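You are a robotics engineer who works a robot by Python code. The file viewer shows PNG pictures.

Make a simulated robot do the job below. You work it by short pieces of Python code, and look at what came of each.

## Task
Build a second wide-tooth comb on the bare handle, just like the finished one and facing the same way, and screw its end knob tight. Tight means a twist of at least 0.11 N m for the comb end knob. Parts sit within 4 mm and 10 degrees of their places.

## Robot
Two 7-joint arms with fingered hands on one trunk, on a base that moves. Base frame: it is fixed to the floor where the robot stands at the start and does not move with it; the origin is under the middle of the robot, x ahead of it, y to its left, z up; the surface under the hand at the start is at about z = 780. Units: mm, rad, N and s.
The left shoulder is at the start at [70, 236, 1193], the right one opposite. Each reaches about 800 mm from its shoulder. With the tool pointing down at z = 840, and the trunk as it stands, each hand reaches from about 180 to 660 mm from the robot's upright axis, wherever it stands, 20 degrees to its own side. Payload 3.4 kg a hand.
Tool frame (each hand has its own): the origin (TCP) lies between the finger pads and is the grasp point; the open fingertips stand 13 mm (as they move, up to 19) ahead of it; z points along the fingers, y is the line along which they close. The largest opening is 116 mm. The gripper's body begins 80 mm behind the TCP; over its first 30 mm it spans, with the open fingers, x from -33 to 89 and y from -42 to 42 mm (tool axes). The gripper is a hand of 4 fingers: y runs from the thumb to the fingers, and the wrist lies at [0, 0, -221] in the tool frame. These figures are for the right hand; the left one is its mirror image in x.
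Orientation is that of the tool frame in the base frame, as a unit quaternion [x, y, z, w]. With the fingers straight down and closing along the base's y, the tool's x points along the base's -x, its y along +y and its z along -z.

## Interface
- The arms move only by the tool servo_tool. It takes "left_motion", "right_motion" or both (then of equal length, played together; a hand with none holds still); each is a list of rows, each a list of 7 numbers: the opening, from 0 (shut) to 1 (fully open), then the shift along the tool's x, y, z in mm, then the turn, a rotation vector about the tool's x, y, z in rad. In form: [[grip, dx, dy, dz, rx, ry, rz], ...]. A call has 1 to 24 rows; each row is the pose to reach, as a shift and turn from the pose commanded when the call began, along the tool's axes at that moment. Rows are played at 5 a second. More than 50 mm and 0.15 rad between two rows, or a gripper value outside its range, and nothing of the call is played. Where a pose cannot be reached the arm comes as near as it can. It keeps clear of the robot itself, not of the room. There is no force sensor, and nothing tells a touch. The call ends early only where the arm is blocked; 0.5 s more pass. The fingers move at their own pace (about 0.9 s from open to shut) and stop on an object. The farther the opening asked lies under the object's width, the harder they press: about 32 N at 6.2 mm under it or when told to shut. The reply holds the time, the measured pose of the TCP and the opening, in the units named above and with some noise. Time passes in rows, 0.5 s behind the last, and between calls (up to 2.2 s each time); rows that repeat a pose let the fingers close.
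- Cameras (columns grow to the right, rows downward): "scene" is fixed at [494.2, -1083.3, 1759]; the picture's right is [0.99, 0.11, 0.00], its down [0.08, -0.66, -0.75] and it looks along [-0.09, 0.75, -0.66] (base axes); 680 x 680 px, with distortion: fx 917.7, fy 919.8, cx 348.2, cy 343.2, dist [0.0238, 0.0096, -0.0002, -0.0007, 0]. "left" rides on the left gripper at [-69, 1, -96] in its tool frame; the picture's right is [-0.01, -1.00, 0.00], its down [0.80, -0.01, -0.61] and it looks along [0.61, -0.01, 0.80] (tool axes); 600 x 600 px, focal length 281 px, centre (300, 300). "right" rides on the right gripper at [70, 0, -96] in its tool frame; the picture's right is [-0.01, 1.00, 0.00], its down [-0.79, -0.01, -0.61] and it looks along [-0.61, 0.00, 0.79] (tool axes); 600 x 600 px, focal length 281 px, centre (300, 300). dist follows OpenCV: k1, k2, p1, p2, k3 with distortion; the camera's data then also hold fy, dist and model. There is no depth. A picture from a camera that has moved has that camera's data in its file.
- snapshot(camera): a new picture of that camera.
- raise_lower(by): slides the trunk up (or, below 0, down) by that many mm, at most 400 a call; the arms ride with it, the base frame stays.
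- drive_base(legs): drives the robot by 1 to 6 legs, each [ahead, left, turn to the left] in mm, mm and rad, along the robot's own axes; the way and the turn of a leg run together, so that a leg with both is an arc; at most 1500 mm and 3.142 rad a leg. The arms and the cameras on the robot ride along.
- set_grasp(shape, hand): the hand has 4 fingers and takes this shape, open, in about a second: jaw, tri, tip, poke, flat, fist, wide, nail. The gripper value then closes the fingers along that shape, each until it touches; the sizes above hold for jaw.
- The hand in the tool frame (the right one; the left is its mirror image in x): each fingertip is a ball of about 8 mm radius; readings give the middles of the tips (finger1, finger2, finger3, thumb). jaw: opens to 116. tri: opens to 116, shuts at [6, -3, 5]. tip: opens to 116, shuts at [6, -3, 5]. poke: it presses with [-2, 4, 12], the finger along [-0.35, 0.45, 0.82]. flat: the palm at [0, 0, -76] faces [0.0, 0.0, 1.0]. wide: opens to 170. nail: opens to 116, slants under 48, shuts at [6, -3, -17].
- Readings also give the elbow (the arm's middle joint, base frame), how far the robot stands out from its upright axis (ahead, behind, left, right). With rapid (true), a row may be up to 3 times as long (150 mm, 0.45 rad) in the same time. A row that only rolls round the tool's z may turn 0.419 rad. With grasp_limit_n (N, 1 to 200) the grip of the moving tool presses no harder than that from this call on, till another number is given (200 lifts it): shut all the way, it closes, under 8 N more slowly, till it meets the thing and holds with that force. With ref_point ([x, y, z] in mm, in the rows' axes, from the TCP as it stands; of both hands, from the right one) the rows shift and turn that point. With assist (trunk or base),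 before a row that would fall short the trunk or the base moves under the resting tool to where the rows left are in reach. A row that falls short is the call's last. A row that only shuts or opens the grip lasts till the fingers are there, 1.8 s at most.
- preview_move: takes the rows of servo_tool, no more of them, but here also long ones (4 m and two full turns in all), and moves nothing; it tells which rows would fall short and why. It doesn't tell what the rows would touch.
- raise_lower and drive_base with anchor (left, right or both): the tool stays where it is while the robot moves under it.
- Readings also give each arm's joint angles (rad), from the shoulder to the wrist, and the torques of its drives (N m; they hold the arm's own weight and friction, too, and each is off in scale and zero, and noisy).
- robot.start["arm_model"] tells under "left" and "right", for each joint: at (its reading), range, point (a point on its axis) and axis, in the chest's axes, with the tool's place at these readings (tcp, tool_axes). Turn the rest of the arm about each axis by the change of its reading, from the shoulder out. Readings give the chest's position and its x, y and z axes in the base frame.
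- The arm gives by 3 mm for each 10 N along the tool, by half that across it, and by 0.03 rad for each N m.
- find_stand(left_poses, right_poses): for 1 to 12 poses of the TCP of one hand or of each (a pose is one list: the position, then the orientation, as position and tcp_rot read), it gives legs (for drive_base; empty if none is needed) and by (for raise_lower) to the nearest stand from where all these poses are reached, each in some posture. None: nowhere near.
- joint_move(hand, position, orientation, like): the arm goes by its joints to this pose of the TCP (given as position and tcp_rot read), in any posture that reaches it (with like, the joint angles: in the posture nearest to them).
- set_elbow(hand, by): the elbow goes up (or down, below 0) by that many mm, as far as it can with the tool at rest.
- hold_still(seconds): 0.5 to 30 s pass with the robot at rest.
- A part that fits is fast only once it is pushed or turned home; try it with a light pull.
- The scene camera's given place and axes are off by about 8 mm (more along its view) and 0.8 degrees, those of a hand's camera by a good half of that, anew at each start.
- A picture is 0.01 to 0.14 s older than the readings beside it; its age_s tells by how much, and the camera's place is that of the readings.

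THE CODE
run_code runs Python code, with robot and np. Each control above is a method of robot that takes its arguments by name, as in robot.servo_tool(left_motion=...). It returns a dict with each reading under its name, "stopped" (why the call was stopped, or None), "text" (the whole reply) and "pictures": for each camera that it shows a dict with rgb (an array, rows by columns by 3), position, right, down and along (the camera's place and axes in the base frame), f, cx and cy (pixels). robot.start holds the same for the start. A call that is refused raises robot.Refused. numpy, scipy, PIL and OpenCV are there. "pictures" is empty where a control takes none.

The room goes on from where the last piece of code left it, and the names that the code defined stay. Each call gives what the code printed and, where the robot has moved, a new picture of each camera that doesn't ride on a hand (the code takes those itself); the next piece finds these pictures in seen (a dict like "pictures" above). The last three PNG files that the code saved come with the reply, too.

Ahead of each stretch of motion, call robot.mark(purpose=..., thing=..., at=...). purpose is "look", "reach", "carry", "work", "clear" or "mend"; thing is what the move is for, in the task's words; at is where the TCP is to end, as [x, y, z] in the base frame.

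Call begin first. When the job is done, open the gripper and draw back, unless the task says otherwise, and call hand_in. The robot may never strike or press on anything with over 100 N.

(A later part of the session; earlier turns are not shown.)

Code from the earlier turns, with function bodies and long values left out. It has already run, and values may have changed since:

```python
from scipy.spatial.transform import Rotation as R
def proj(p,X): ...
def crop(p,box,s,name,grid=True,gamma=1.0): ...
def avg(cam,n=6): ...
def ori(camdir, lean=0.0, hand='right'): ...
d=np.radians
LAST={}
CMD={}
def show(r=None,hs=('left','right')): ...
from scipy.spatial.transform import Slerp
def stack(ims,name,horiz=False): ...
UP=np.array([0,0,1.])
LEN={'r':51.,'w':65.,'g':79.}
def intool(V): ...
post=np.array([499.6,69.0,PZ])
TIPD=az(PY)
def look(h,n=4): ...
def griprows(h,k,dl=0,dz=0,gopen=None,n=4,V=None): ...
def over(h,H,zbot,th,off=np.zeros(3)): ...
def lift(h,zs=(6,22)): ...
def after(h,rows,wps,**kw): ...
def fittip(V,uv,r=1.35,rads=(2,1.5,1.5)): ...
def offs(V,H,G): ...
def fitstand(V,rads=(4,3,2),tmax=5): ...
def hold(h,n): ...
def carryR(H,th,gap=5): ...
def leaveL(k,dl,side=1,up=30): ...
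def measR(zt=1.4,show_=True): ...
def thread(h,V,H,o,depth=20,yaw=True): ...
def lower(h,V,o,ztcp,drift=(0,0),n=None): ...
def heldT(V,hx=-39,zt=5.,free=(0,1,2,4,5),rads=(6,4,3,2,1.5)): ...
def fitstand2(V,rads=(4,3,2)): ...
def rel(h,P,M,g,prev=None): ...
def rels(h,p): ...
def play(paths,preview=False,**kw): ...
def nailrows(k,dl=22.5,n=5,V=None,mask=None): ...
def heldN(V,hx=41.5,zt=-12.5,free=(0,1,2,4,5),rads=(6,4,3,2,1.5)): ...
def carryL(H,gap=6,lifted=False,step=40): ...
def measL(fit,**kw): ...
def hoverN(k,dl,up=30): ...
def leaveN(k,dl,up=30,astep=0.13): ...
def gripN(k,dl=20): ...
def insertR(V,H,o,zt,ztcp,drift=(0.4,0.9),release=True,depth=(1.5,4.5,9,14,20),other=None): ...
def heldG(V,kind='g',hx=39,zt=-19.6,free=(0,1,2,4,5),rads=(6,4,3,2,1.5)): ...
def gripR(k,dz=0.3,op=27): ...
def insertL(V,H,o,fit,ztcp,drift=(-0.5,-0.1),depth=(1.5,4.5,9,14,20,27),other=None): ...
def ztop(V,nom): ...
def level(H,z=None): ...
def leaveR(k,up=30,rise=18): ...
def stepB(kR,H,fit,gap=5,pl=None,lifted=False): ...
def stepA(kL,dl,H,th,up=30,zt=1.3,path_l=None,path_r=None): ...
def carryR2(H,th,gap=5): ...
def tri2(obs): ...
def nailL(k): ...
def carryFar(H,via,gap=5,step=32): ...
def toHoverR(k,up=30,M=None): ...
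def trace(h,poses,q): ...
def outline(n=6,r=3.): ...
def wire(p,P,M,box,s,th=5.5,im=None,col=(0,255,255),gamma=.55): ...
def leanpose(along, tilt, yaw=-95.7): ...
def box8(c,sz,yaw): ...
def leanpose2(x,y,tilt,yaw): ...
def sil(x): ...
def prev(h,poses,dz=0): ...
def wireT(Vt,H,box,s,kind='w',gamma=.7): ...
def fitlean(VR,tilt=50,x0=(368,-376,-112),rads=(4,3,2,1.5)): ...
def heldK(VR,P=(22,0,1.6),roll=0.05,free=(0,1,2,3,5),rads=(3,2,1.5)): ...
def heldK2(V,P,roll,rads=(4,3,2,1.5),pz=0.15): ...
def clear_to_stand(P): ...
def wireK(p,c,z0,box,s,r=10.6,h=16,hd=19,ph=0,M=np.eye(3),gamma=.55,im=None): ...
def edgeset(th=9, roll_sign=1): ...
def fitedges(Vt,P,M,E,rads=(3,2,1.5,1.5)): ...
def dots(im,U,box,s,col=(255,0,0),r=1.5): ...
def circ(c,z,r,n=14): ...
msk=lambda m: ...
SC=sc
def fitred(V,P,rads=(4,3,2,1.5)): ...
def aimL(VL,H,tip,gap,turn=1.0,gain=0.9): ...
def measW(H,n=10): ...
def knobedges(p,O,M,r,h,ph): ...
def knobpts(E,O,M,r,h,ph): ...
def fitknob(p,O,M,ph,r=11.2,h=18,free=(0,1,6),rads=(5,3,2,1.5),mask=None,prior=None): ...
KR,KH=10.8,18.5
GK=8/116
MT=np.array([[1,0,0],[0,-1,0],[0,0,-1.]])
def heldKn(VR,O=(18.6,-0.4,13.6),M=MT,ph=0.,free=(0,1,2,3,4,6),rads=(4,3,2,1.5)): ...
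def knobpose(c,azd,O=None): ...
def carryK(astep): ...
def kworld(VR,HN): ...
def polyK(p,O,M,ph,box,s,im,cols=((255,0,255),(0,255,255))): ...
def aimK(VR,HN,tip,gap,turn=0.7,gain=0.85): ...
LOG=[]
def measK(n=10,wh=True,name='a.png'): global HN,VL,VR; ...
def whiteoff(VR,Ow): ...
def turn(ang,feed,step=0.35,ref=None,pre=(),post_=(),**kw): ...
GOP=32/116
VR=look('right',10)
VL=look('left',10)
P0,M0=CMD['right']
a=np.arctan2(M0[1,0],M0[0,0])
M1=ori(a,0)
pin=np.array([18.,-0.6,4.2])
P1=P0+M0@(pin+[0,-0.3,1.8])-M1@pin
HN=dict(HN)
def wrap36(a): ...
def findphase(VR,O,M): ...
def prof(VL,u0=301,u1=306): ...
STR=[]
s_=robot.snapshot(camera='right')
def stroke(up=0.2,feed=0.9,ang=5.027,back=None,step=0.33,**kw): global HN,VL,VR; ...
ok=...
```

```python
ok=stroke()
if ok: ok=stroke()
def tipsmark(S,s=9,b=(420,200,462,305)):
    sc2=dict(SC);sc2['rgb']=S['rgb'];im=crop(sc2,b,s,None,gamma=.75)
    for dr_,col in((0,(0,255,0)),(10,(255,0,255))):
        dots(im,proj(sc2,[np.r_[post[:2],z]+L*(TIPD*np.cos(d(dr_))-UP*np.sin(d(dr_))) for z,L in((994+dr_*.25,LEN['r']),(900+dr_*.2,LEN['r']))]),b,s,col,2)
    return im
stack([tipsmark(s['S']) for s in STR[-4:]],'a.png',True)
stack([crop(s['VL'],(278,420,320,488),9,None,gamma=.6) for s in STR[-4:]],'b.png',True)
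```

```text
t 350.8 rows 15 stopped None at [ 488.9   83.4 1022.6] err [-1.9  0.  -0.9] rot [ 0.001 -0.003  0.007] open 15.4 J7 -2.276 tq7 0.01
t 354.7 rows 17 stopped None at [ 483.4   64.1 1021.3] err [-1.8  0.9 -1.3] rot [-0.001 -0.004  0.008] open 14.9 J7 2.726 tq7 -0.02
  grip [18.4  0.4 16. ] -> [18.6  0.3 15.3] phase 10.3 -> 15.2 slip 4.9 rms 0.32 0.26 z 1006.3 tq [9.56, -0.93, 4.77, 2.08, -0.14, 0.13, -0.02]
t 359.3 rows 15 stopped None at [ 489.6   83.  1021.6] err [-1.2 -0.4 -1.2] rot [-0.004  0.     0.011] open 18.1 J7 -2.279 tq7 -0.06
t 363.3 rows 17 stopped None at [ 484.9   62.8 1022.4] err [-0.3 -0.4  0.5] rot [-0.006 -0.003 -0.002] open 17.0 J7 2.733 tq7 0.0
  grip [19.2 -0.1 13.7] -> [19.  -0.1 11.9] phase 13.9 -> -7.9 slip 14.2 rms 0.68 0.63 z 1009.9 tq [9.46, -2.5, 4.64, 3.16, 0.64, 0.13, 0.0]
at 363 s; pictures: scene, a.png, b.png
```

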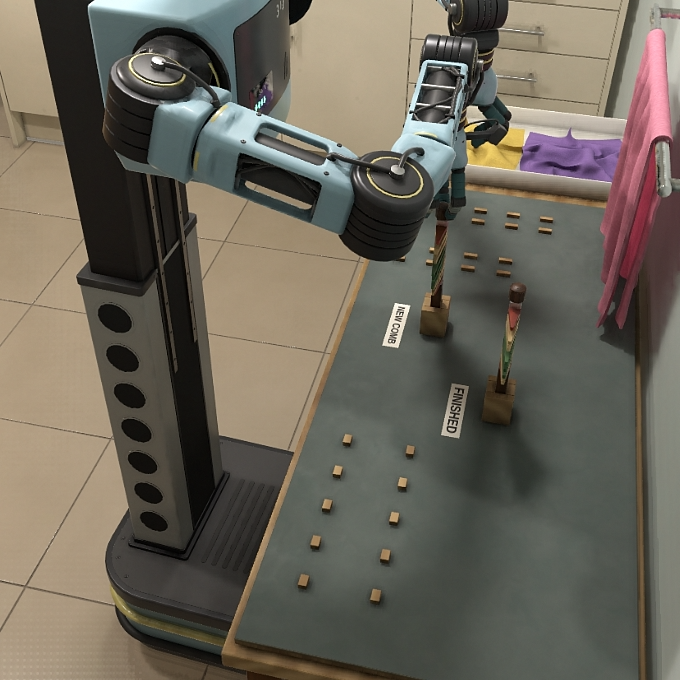

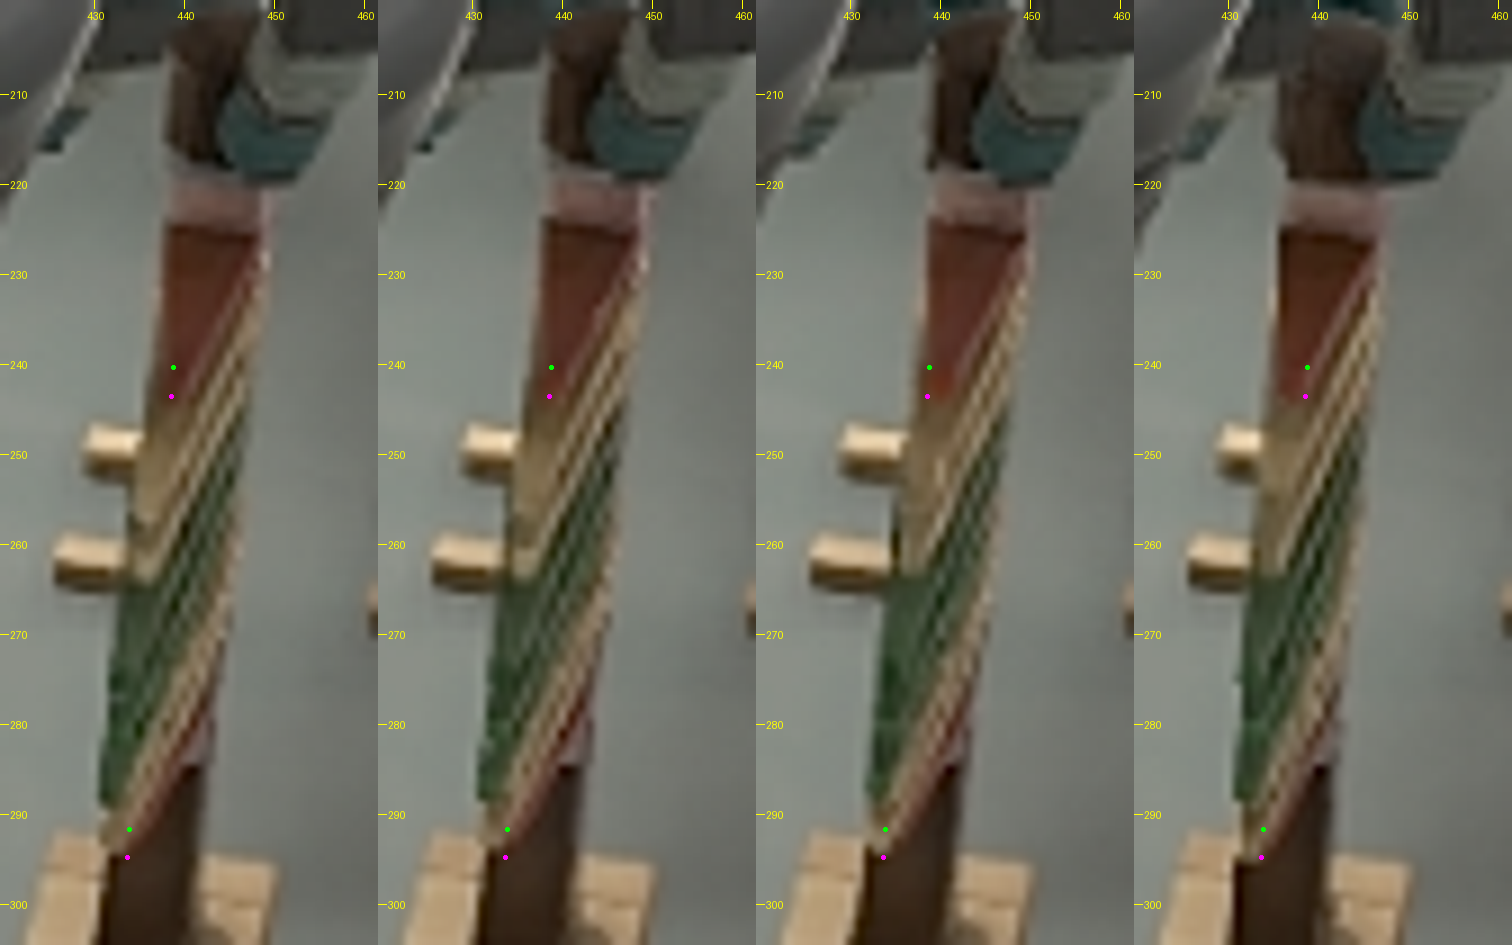

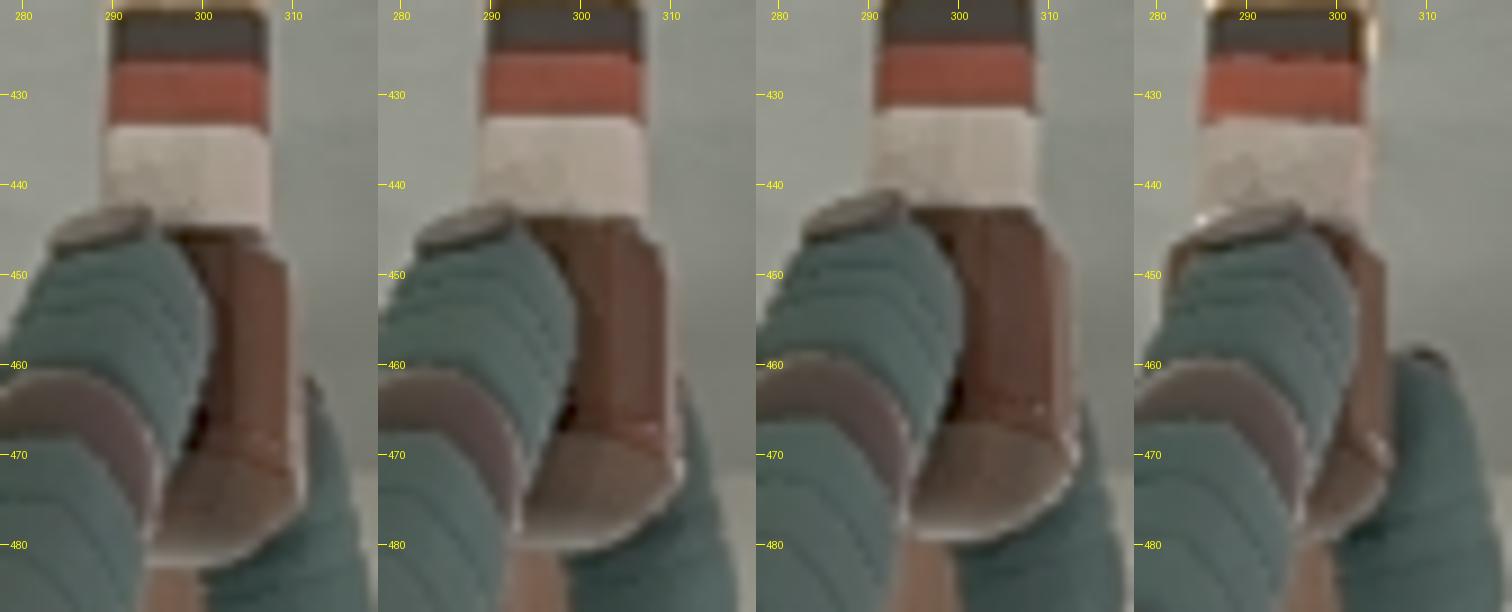

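```python
show(hs=('right',));VR=look('right',12)
stack([stack([crop(x,(250,200,345,310),5,None,gamma=.55) for x in (STR[-3]['V1'],STR[-2]['V1'],STR[-1]['V1'])],None,True),stack([crop(x,(250,200,345,310),5,None,gamma=.55) for x in (STR[-3]['VR'],STR[-2]['VR'],VR)],None,True)],'a.png')
crop(VR,(200,100,480,340),5,'b.png',gamma=.7)
```

```text
t 363.3 stopped None
  right [484.9, 62.8, 1022.4] [0.987, 0.16, 0.001, 0.003] open 17.0 tips [[19.4, 13.9, 3.0], [-18.9, 6.1, 0.9], [-19.2, -5.6, 1.1], [18.0, -14.6, 2.2]]
     q [1.293, 0.103, -1.454, 1.773, 1.309, -1.714, 2.733] tq [9.46, -2.5, 4.64, 3.16, 0.64, 0.13, 0.0] elbow [426.5, -237.3, 1209.0]
at 363 s; pictures: a.png, b.png
```

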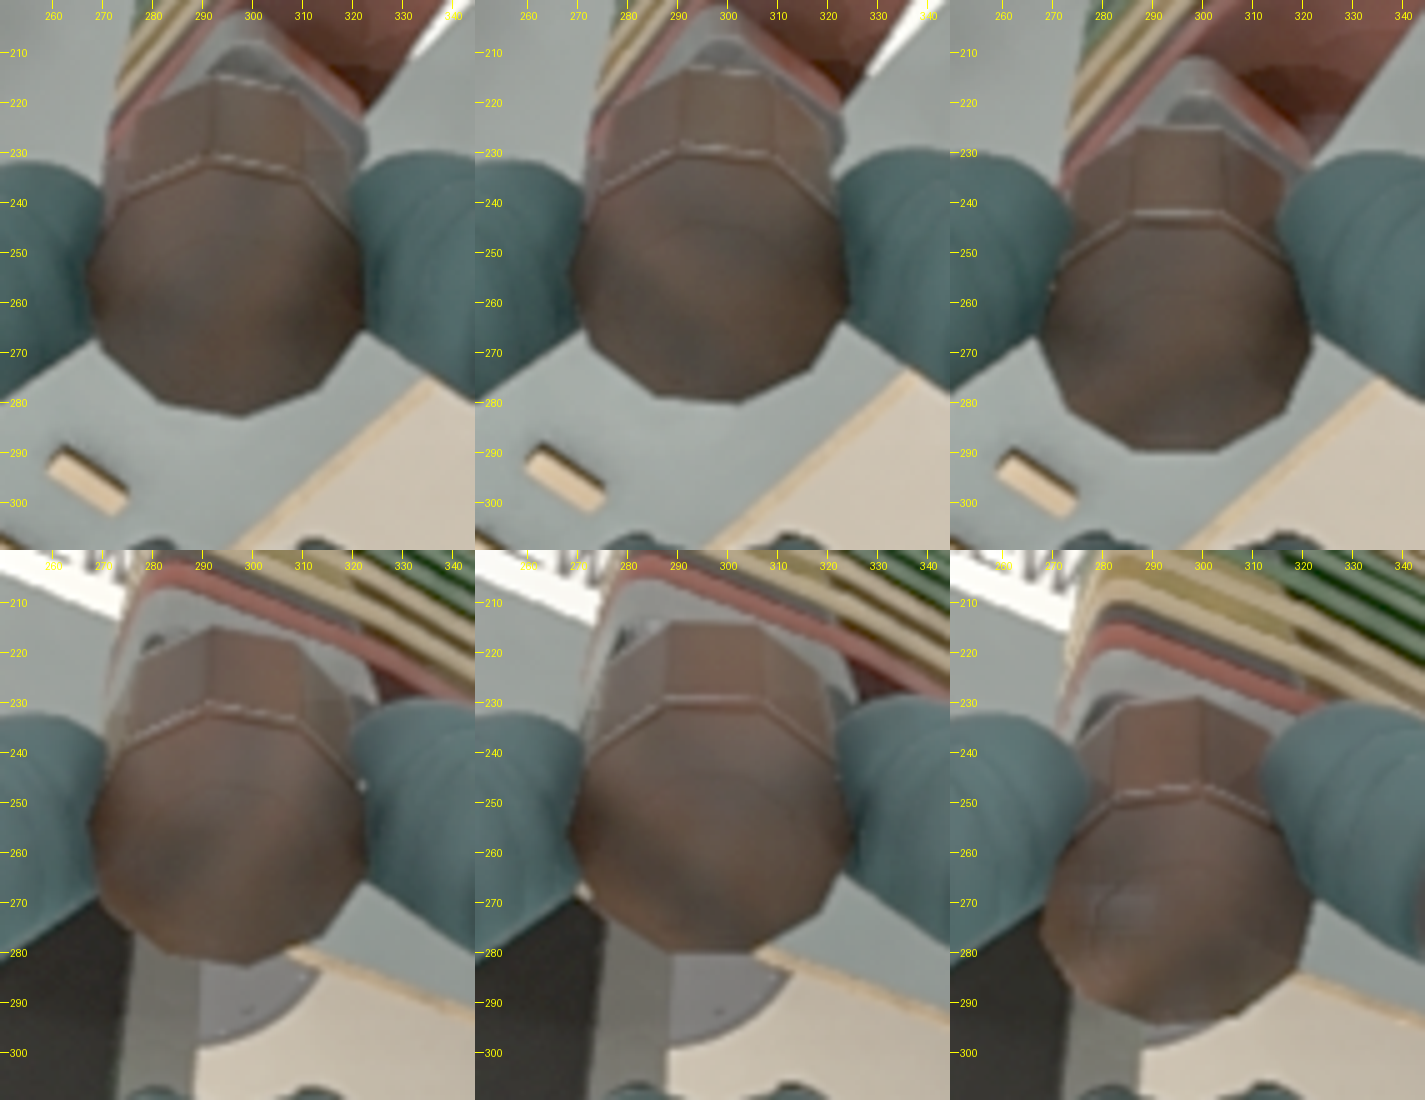

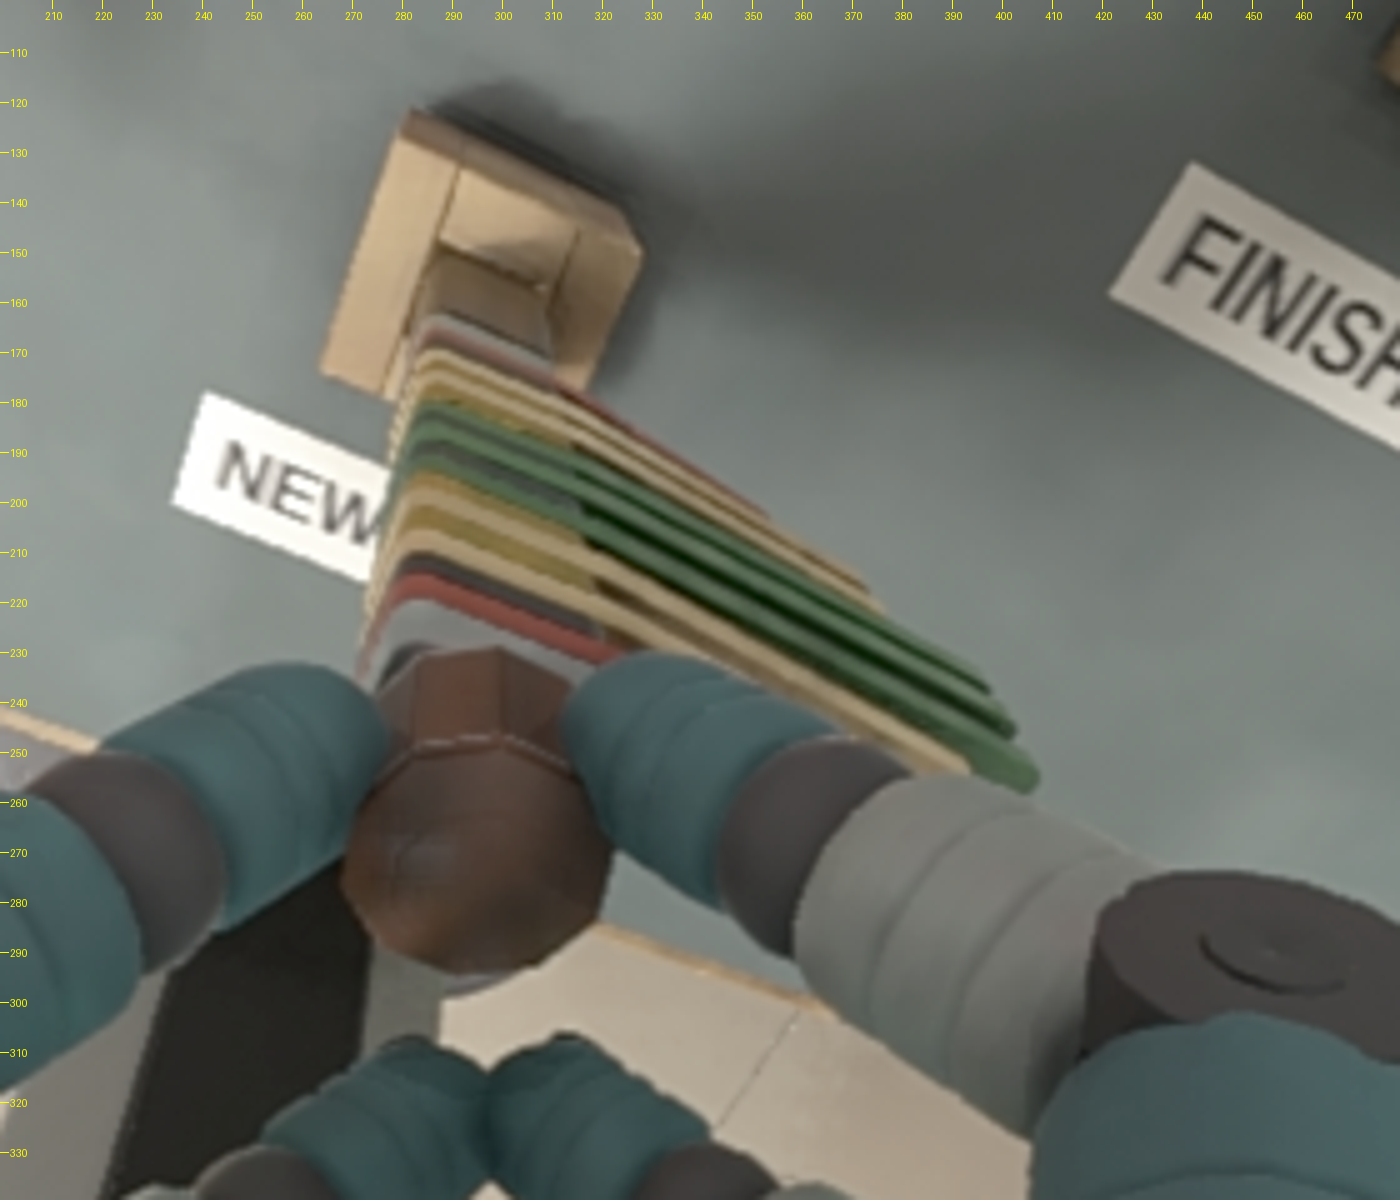

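```python
def robustK(V,z=15.3,xs=(13,15.5,18,20.5),ys=(-0.4,),free=(0,1,6)):
    c=[fitknob(intool(V),(x,y,z),MT,d(p),KR,KH,free=free,rads=(4,3,2,1.5),prior=[(0.02,0.02,0.3,0.1,0.1,0,0.05)[i] for i in free]) for x in xs for y in ys for p in(-12,0,12)]
    K=min(c,key=lambda K:K['rms']-0.012*K['w'].sum());K['phd']=wrap36(np.degrees(K['ph']));return K
K=robustK(VR);print(K['O'],K['phd'],K['rms'])
for s in STR:
    a,b=robustK(s['V1']),robustK(s['VR']);print(a['O'].round(1),round(a['phd'],1),round(a['rms'],2),'->',b['O'].round(1),round(b['phd'],1),round(b['rms'],2))
turn(-d(288+K['phd']),-0.6,0.42,pre=(GOP,),rapid=True)
VR=look('right',10);K=robustK(VR,free=(0,1,2,6));print(K['O'],K['phd'],K['rms'],LAST['right_fingertips'])
VL=look('left',10);S=avg('scene',8);b=(235,150,365,300)
stack([dots(crop(VR,b,6,None,gamma=.6),K['u'],b,6,(0,255,255)),tipsmark(S),crop(VL,(278,400,320,488),9,None,gamma=.6)],'a.png',True)
```

```text
[12.324 -0.546 15.3  ] -11.244322248893411 0.6036340485735822
[19.  -0.5 15.3] -11.6 0.47 -> [17.  -1.1 15.3] 4.5 0.64
[16.9  0.4 15.3] 5.6 0.49 -> [17.   0.4 15.3] 5.4 0.65
[18.3 -0.1 15.3] 1.8 0.64 -> [18.2 -0.1 15.3] 7.2 0.48
[19.6  0.5 15.3] 11.1 0.51 -> [19.2  0.3 15.3] 14.7 0.58
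[14.4 -0.4 15.3] 10.9 0.58 -> [12.3 -0.5 15.3] -11.4 0.6
t 367.3 rows 14 stopped None at [ 491.2   85.3 1020.9] err [-2.6  0.  -1.6] rot [-0.001 -0.002  0.011] open 31.9 J7 -2.093 tq7 -0.07
[19.423 -0.826 15.029] -2.168462426811871 0.41387525980636014 [[19.3, 24.4, 6.1], [-19.1, 24.4, 5.5], [-19.3, -24.2, 4.7], [17.8, -23.6, 4.2]]
at 367 s; pictures: scene, a.png
```

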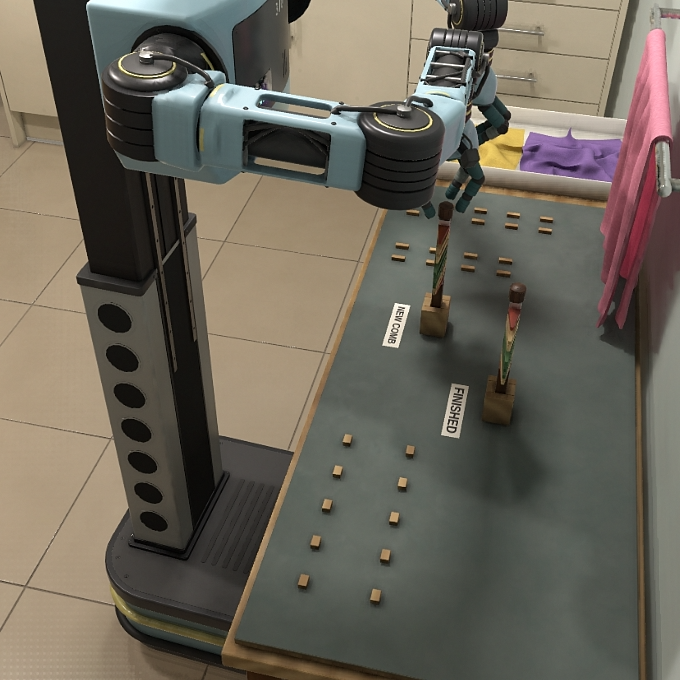

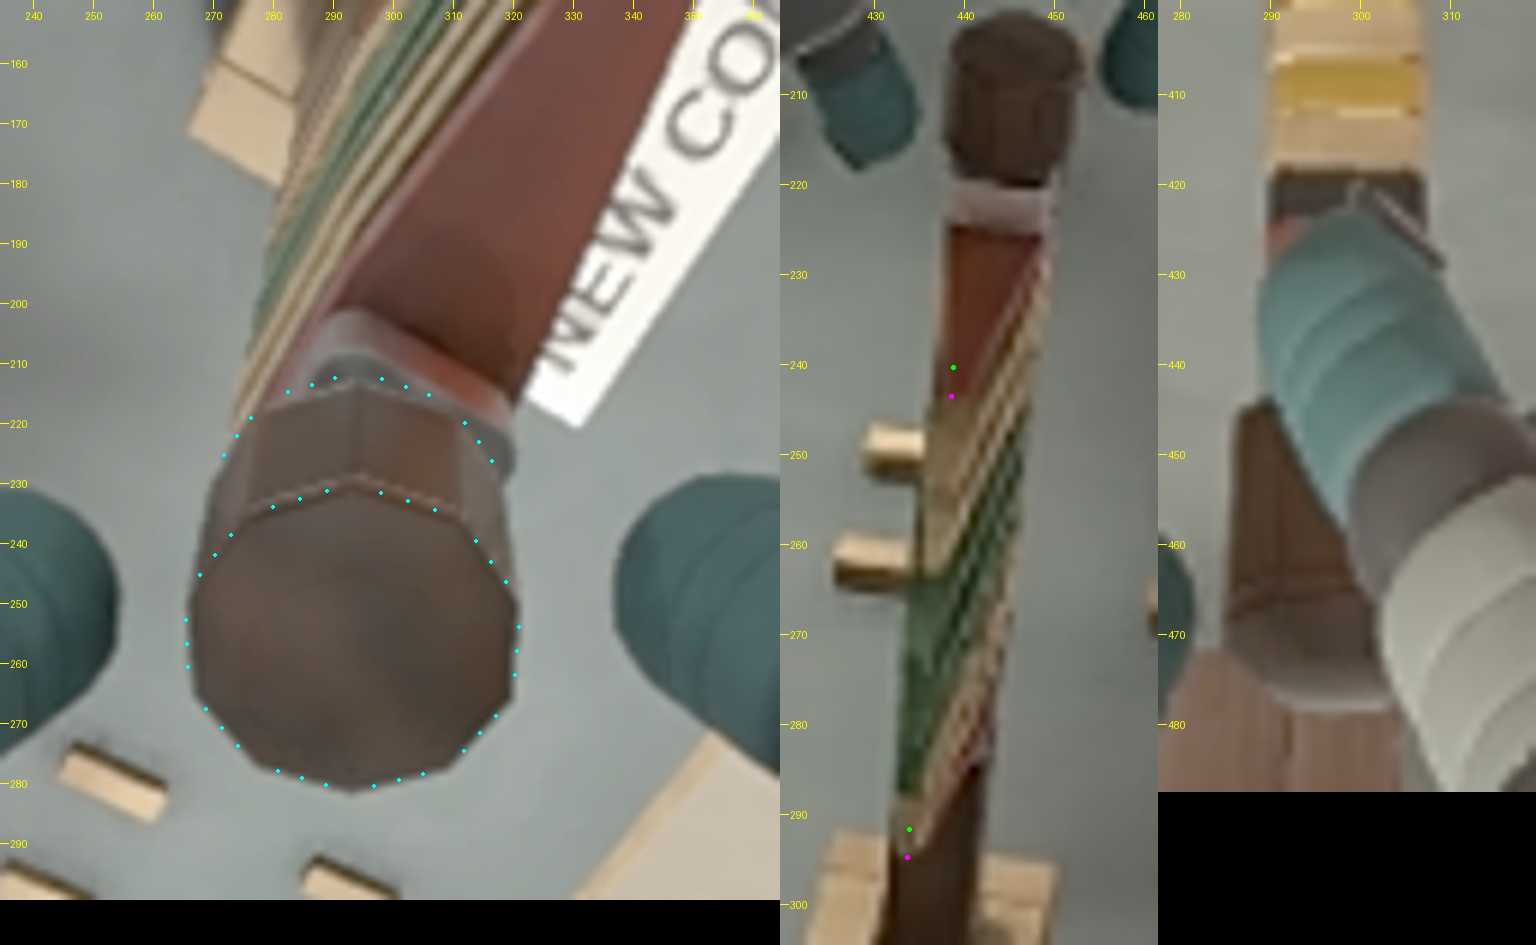

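```python
S=avg('scene',20);sc2=dict(SC);sc2['rgb']=S['rgb'];print(LEN)
FIN=np.array([602.,-113.,0]);ims=[]
for c,b in((np.r_[post[:2],0],(420,195,462,305)),(FIN,(490,277,532,395))):
    im=crop(sc2,b,9,None,gamma=.7)
    pts=[c+[0,0,z]+L*TIPD for z,L in((994,LEN['r']),(982.5,LEN['w']),(970.5,LEN['w']),(958.5,LEN['g']),(935.5,LEN['g']),(911.5,LEN['w']))]
    dots(im,proj(sc2,pts),b,9,(0,255,0),2);polyK(sc2,c+[0,0,1003],np.eye(3),0,b,9,im);ims.append(im)
stack(ims,'a.png',True)
VLs=look('left',16);ims=[]
for c,b in((np.r_[post[:2],0],(278,325,320,488)),(FIN,(358,410,410,520))):
    im=crop(VLs,b,6,None,gamma=.6);polyK(VLs,c+[0,0,1003],np.eye(3),0,b,6,im);dots(im,proj(VLs,[c+[0,0,z]-11*TIPD for z in(885,894,994,1003)]),b,6,(0,255,0),2);ims.append(im)
stack(ims,'b.png',True)
```

```text
{'r': 50.0, 'w': 64.0, 'g': 78.0}
at 367 s; pictures: a.png, b.png
```

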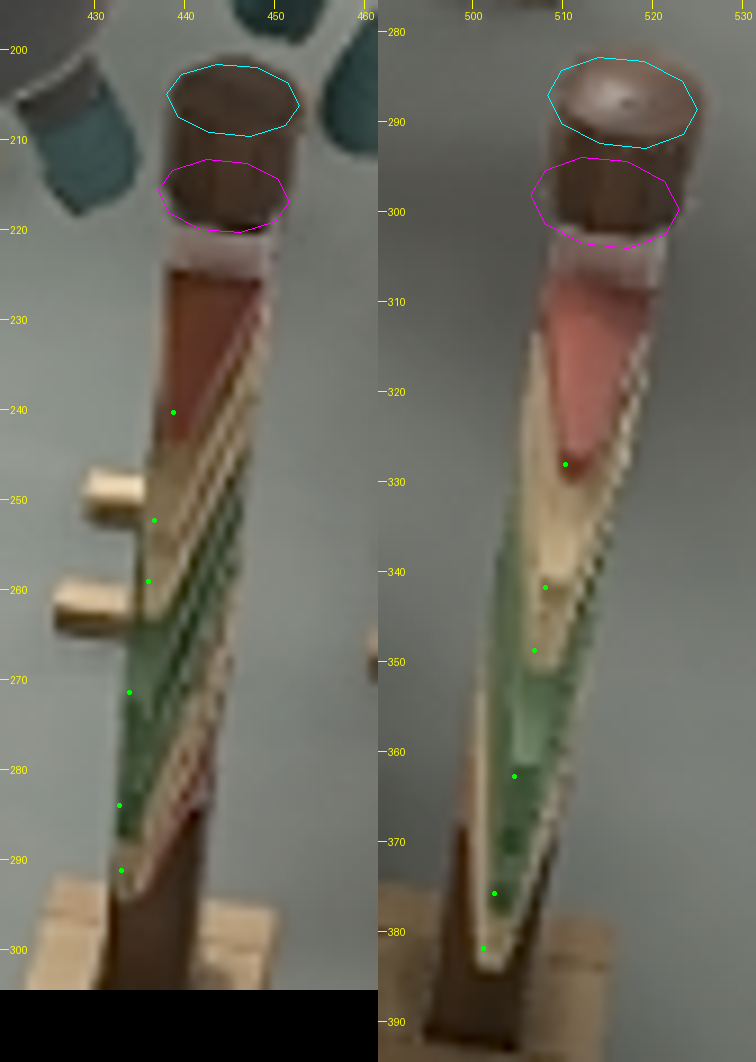

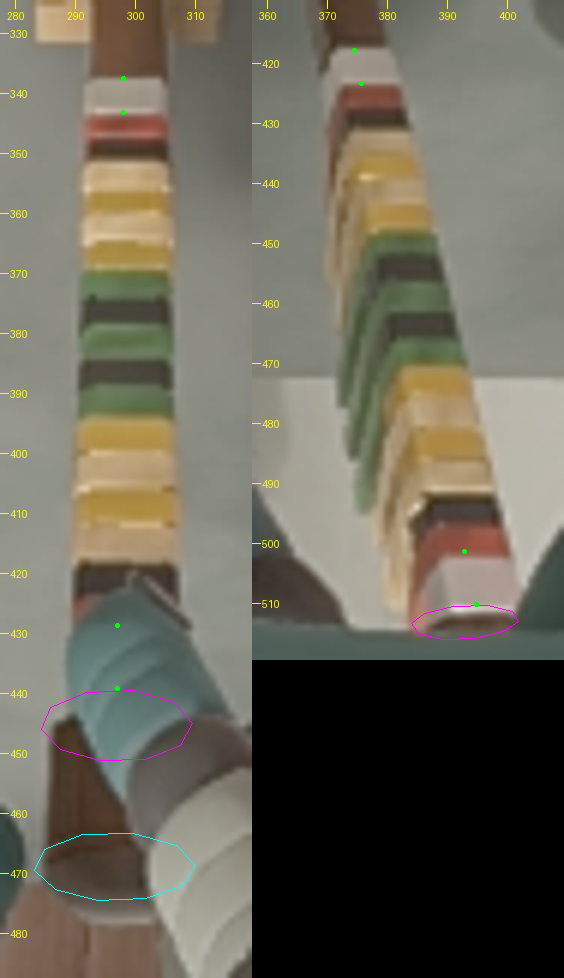

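```python
REF=np.array([18.6,-0.6,15.2]);SEG=[]
def seg_(ang,feed,step=0.3,pre=(),**kw):
    global VR,KL
    r=turn(ang,feed,step,pre=pre,rapid=True,**kw);VR=look('right',8);K=robustK(VR);s=wrap36(K['phd']-KL['phd'])
    print('   knob',K['O'].round(1),'phase %.1f slip %.1f rms %.2f'%(K['phd'],s,K['rms']),'tq',r['right_joint torques'],'tips',r['right_fingertips'][0],r['right_fingertips'][3])
    KL=K;SEG.append(dict(VR=VR,K=K,S=avg('scene',6),VL=look('left',6),last=dict(LAST)));return abs(s)<6 and abs(K['O'][0]-18.5)<2.5 and abs(r['right_joint torques'][6]+0.04)<0.1
KL=K;SEG.append(dict(VR=VR,K=K,S=S,VL=VLs,last=dict(LAST)))
ok=seg_(1.6,0.35,pre=(GK,))
if ok: ok=seg_(1.6,0.25)
if ok: ok=seg_(1.6,0.25)
stack([crop(s['VR'],(250,195,345,300),5,None,gamma=.55) for s in SEG[-4:]],'a.png',True);stack([tipsmark(s['S']) for s in SEG[-4:]],'b.png',True)
```

```text
t 370.0 rows 8 stopped None at [ 518.    78.1 1021. ] err [-1.1  1.4 -1.2] rot [-0.004 -0.003  0.011] open 17.9 J7 -0.585 tq7 0.0
   knob [18.7 -0.3 15.3] phase 0.1 slip 2.3 rms 0.51 tq [11.31, -0.2, 6.26, 0.82, -0.09, 0.14, 0.0] tips [19.2, 15.8, 4.2] [17.9, -15.8, 4.0]
t 371.8 rows 7 stopped None at [ 511.7   47.2 1021.7] err [ 1.9 -4.5 -0.2] rot [-0.007 -0.003  0.007] open 14.8 J7 1.026 tq7 -0.02
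   knob [15.6  0.6 15.3] phase 4.4 slip 4.3 rms 0.68 tq [9.19, -4.11, 6.81, 3.47, 0.75, 2.56, -0.02] tips [19.7, 10.2, 3.1] [17.5, -11.8, 1.8]
at 372 s; pictures: scene, a.png, b.png
```

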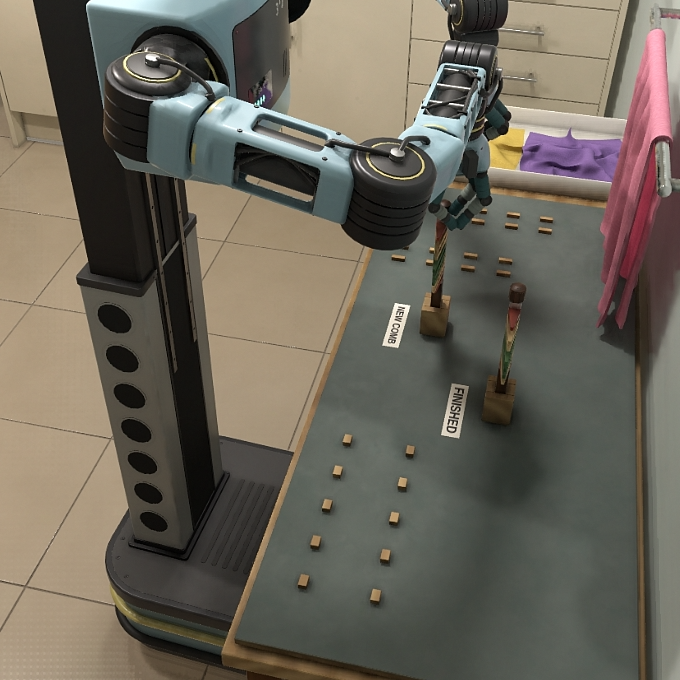

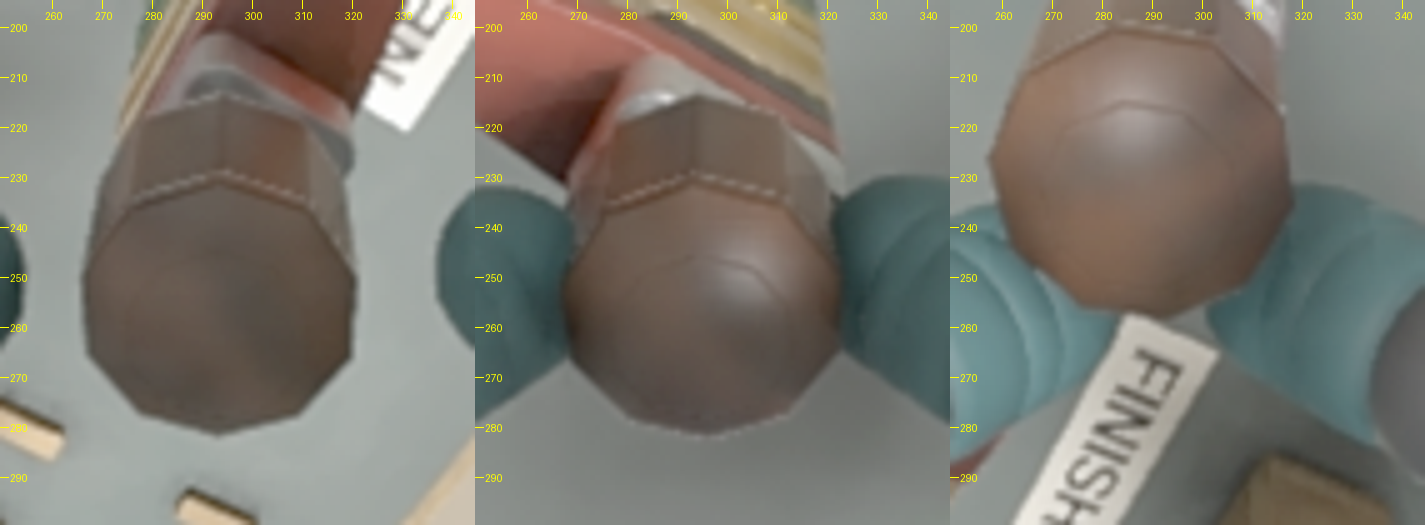

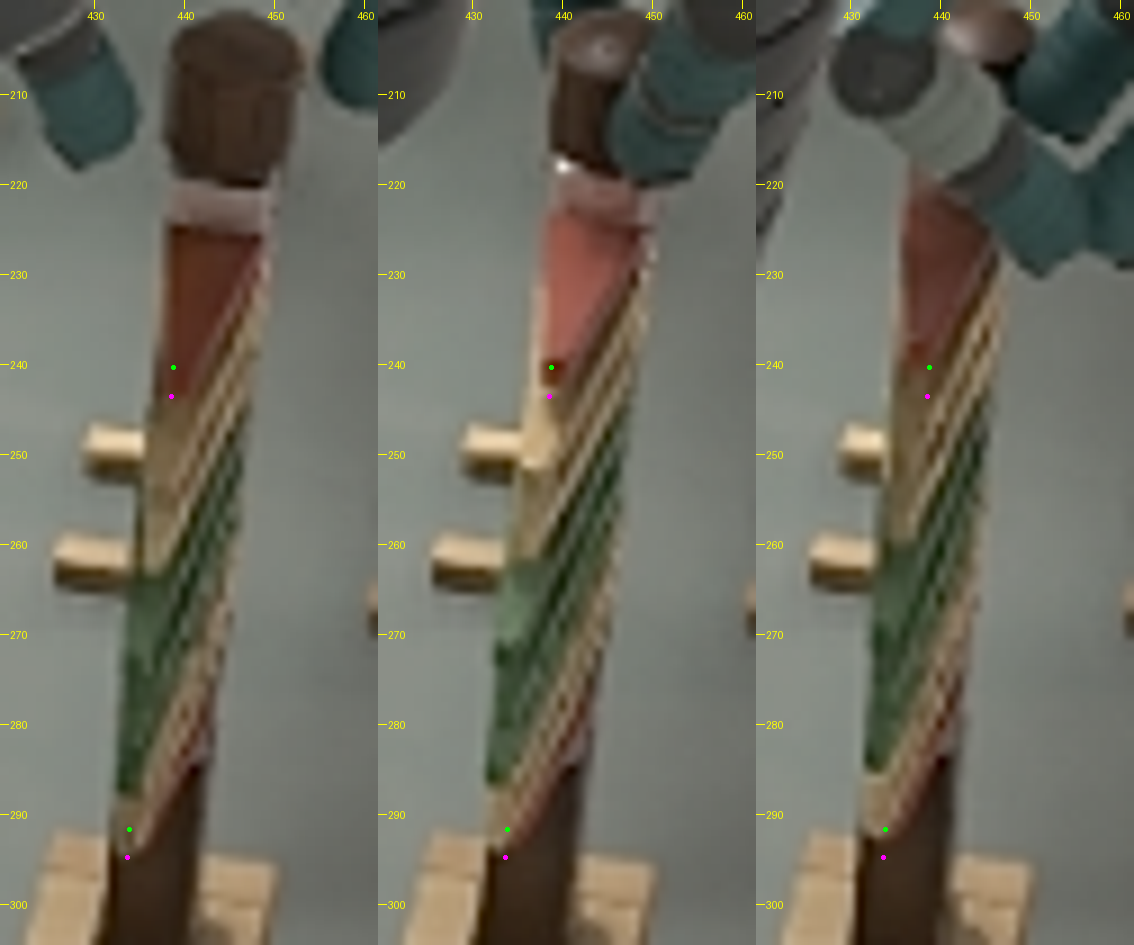

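```python
P0,M0=CMD['right'];play({'right':[(P0,M0,GOP)]});show(hs=('right',))
VR=look('right',12);K=robustK(VR,xs=(16,18.5,21),free=(0,1,2,6));print(K['O'],K['phd'],K['rms'])
VL=look('left',12);S=avg('scene',12);b=(235,130,365,300)
stack([dots(crop(VR,b,5,None,gamma=.6),K['u'],b,5,(0,255,255)),tipsmark(S),crop(VL,(275,300,325,490),5,None,gamma=.6),crop(VL,(278,410,320,488),11,None,gamma=.6)],'a.png',True)
```

```text
right t 373.3 at [ 509.2   51.4 1021.5] err [-0.6 -0.3 -0.4] rot [-0.004  0.001  0.011] open 31.0
t 373.3 stopped None
  right [509.2, 51.4, 1021.5] [0.555, 0.832, -0.002, 0.001] open 31.0 tips [[19.1, 24.9, 4.0], [-19.5, 23.9, 4.8], [-19.3, -24.1, 5.2], [19.2, -24.6, 5.7]]
     q [1.379, 0.134, -1.52, 1.709, 1.381, -1.625, 1.023] tq [10.92, -0.65, 5.39, 0.77, 0.04, 0.13, -0.08] elbow [431.4, -243.8, 1231.2]
[18.545 -1.383 15.553] 7.920311797969493 0.5129375044129255
at 373 s; pictures: scene, a.png
```

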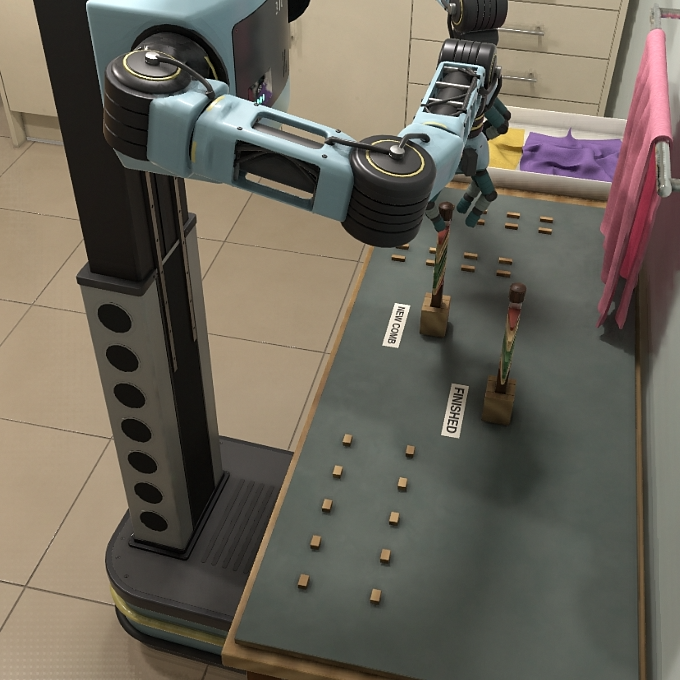

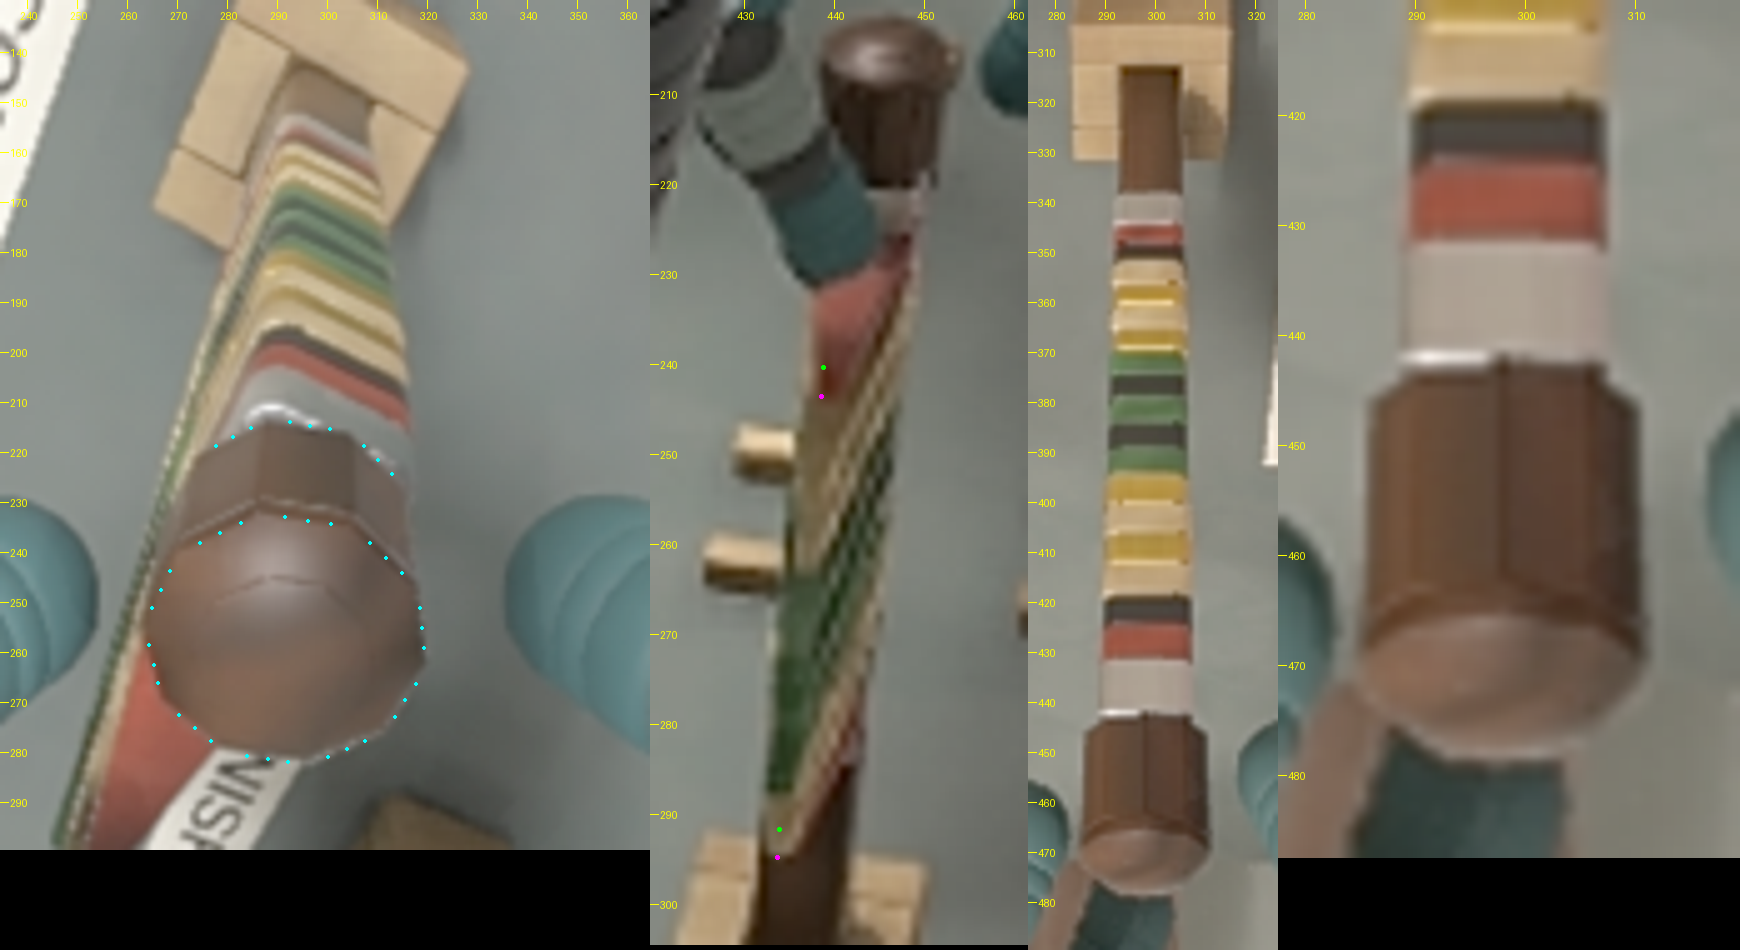

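```python
P0,M0=CMD['right'];M1=M0@R.from_rotvec([0,0,-d(12)]).as_matrix();P1=P0+M0@(REF+[0,-0.6,0.3])-M1@REF
play({'right':[(0.5*(P0+P1),Slerp([0,1],R.from_matrix([M0,M1]))(0.5).as_matrix(),GOP),(P1,M1,GOP),(P1,M1,GK)]},grasp_limit_n=20)
VR=look('right',10);KL=robustK(VR);print(KL['O'],KL['phd'],KL['rms'],LAST['right_joint torques'],LAST['right_fingertips']);SEG.append(dict(VR=VR,K=KL,S=avg('scene',6),VL=look('left',6),last=dict(LAST)))
K0=KL
for i in range(2):
    seg_(d(4),0.0)
    if abs(KL['O'][0]-K0['O'][0])>1.5 or abs(LAST['right_joint torques'][6]+0.04)>0.16: break
stack([dots(crop(s['VR'],(250,135,345,300),5,None,gamma=.55),s['K']['u'],(250,135),5,(0,255,255)) for s in SEG[-3:]],'a.png',True)
```

```text
right t 375.3 at [ 511.9   53.9 1019.1] err [-0.7  0.5 -2.5] rot [-0.006 -0.006  0.007] open 16.3
[19.294  0.061 15.3  ] -1.8250881968481067 0.5514278313161819 [11.07, -0.47, 5.92, 1.25, -0.04, 0.18, -0.03] [[18.6, 14.4, 3.6], [-18.8, 5.0, -0.1], [-19.4, -4.8, 0.2], [18.0, -14.4, 4.1]]
t 376.2 rows 2 stopped None at [ 510.8   53.7 1020.1] err [-0.7  1.  -1.5] rot [-0.002 -0.003  0.013] open 16.0 J7 0.883 tq7 0.04
   knob [19.3 -0.  15.3] phase 10.3 slip 12.2 rms 0.61 tq [10.99, 0.62, 6.3, 1.08, -0.09, 0.2, 0.04] tips [18.6, 14.4, 3.6] [18.0, -14.4, 4.1]
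t 376.9 rows 2 stopped None at [ 509.8   52.3 1020.2] err [-0.6  0.3 -1.4] rot [-0.006 -0.006  0.015] open 16.4 J7 0.951 tq7 0.11
   knob [19.2 -0.3 15.3] phase 1.4 slip -8.9 rms 0.65 tq [11.22, 0.69, 5.82, 0.84, -0.19, 0.09, 0.11] tips [18.6, 14.4, 3.6] [18.2, -15.2, 4.3]
at 377 s; pictures: scene, a.png
```

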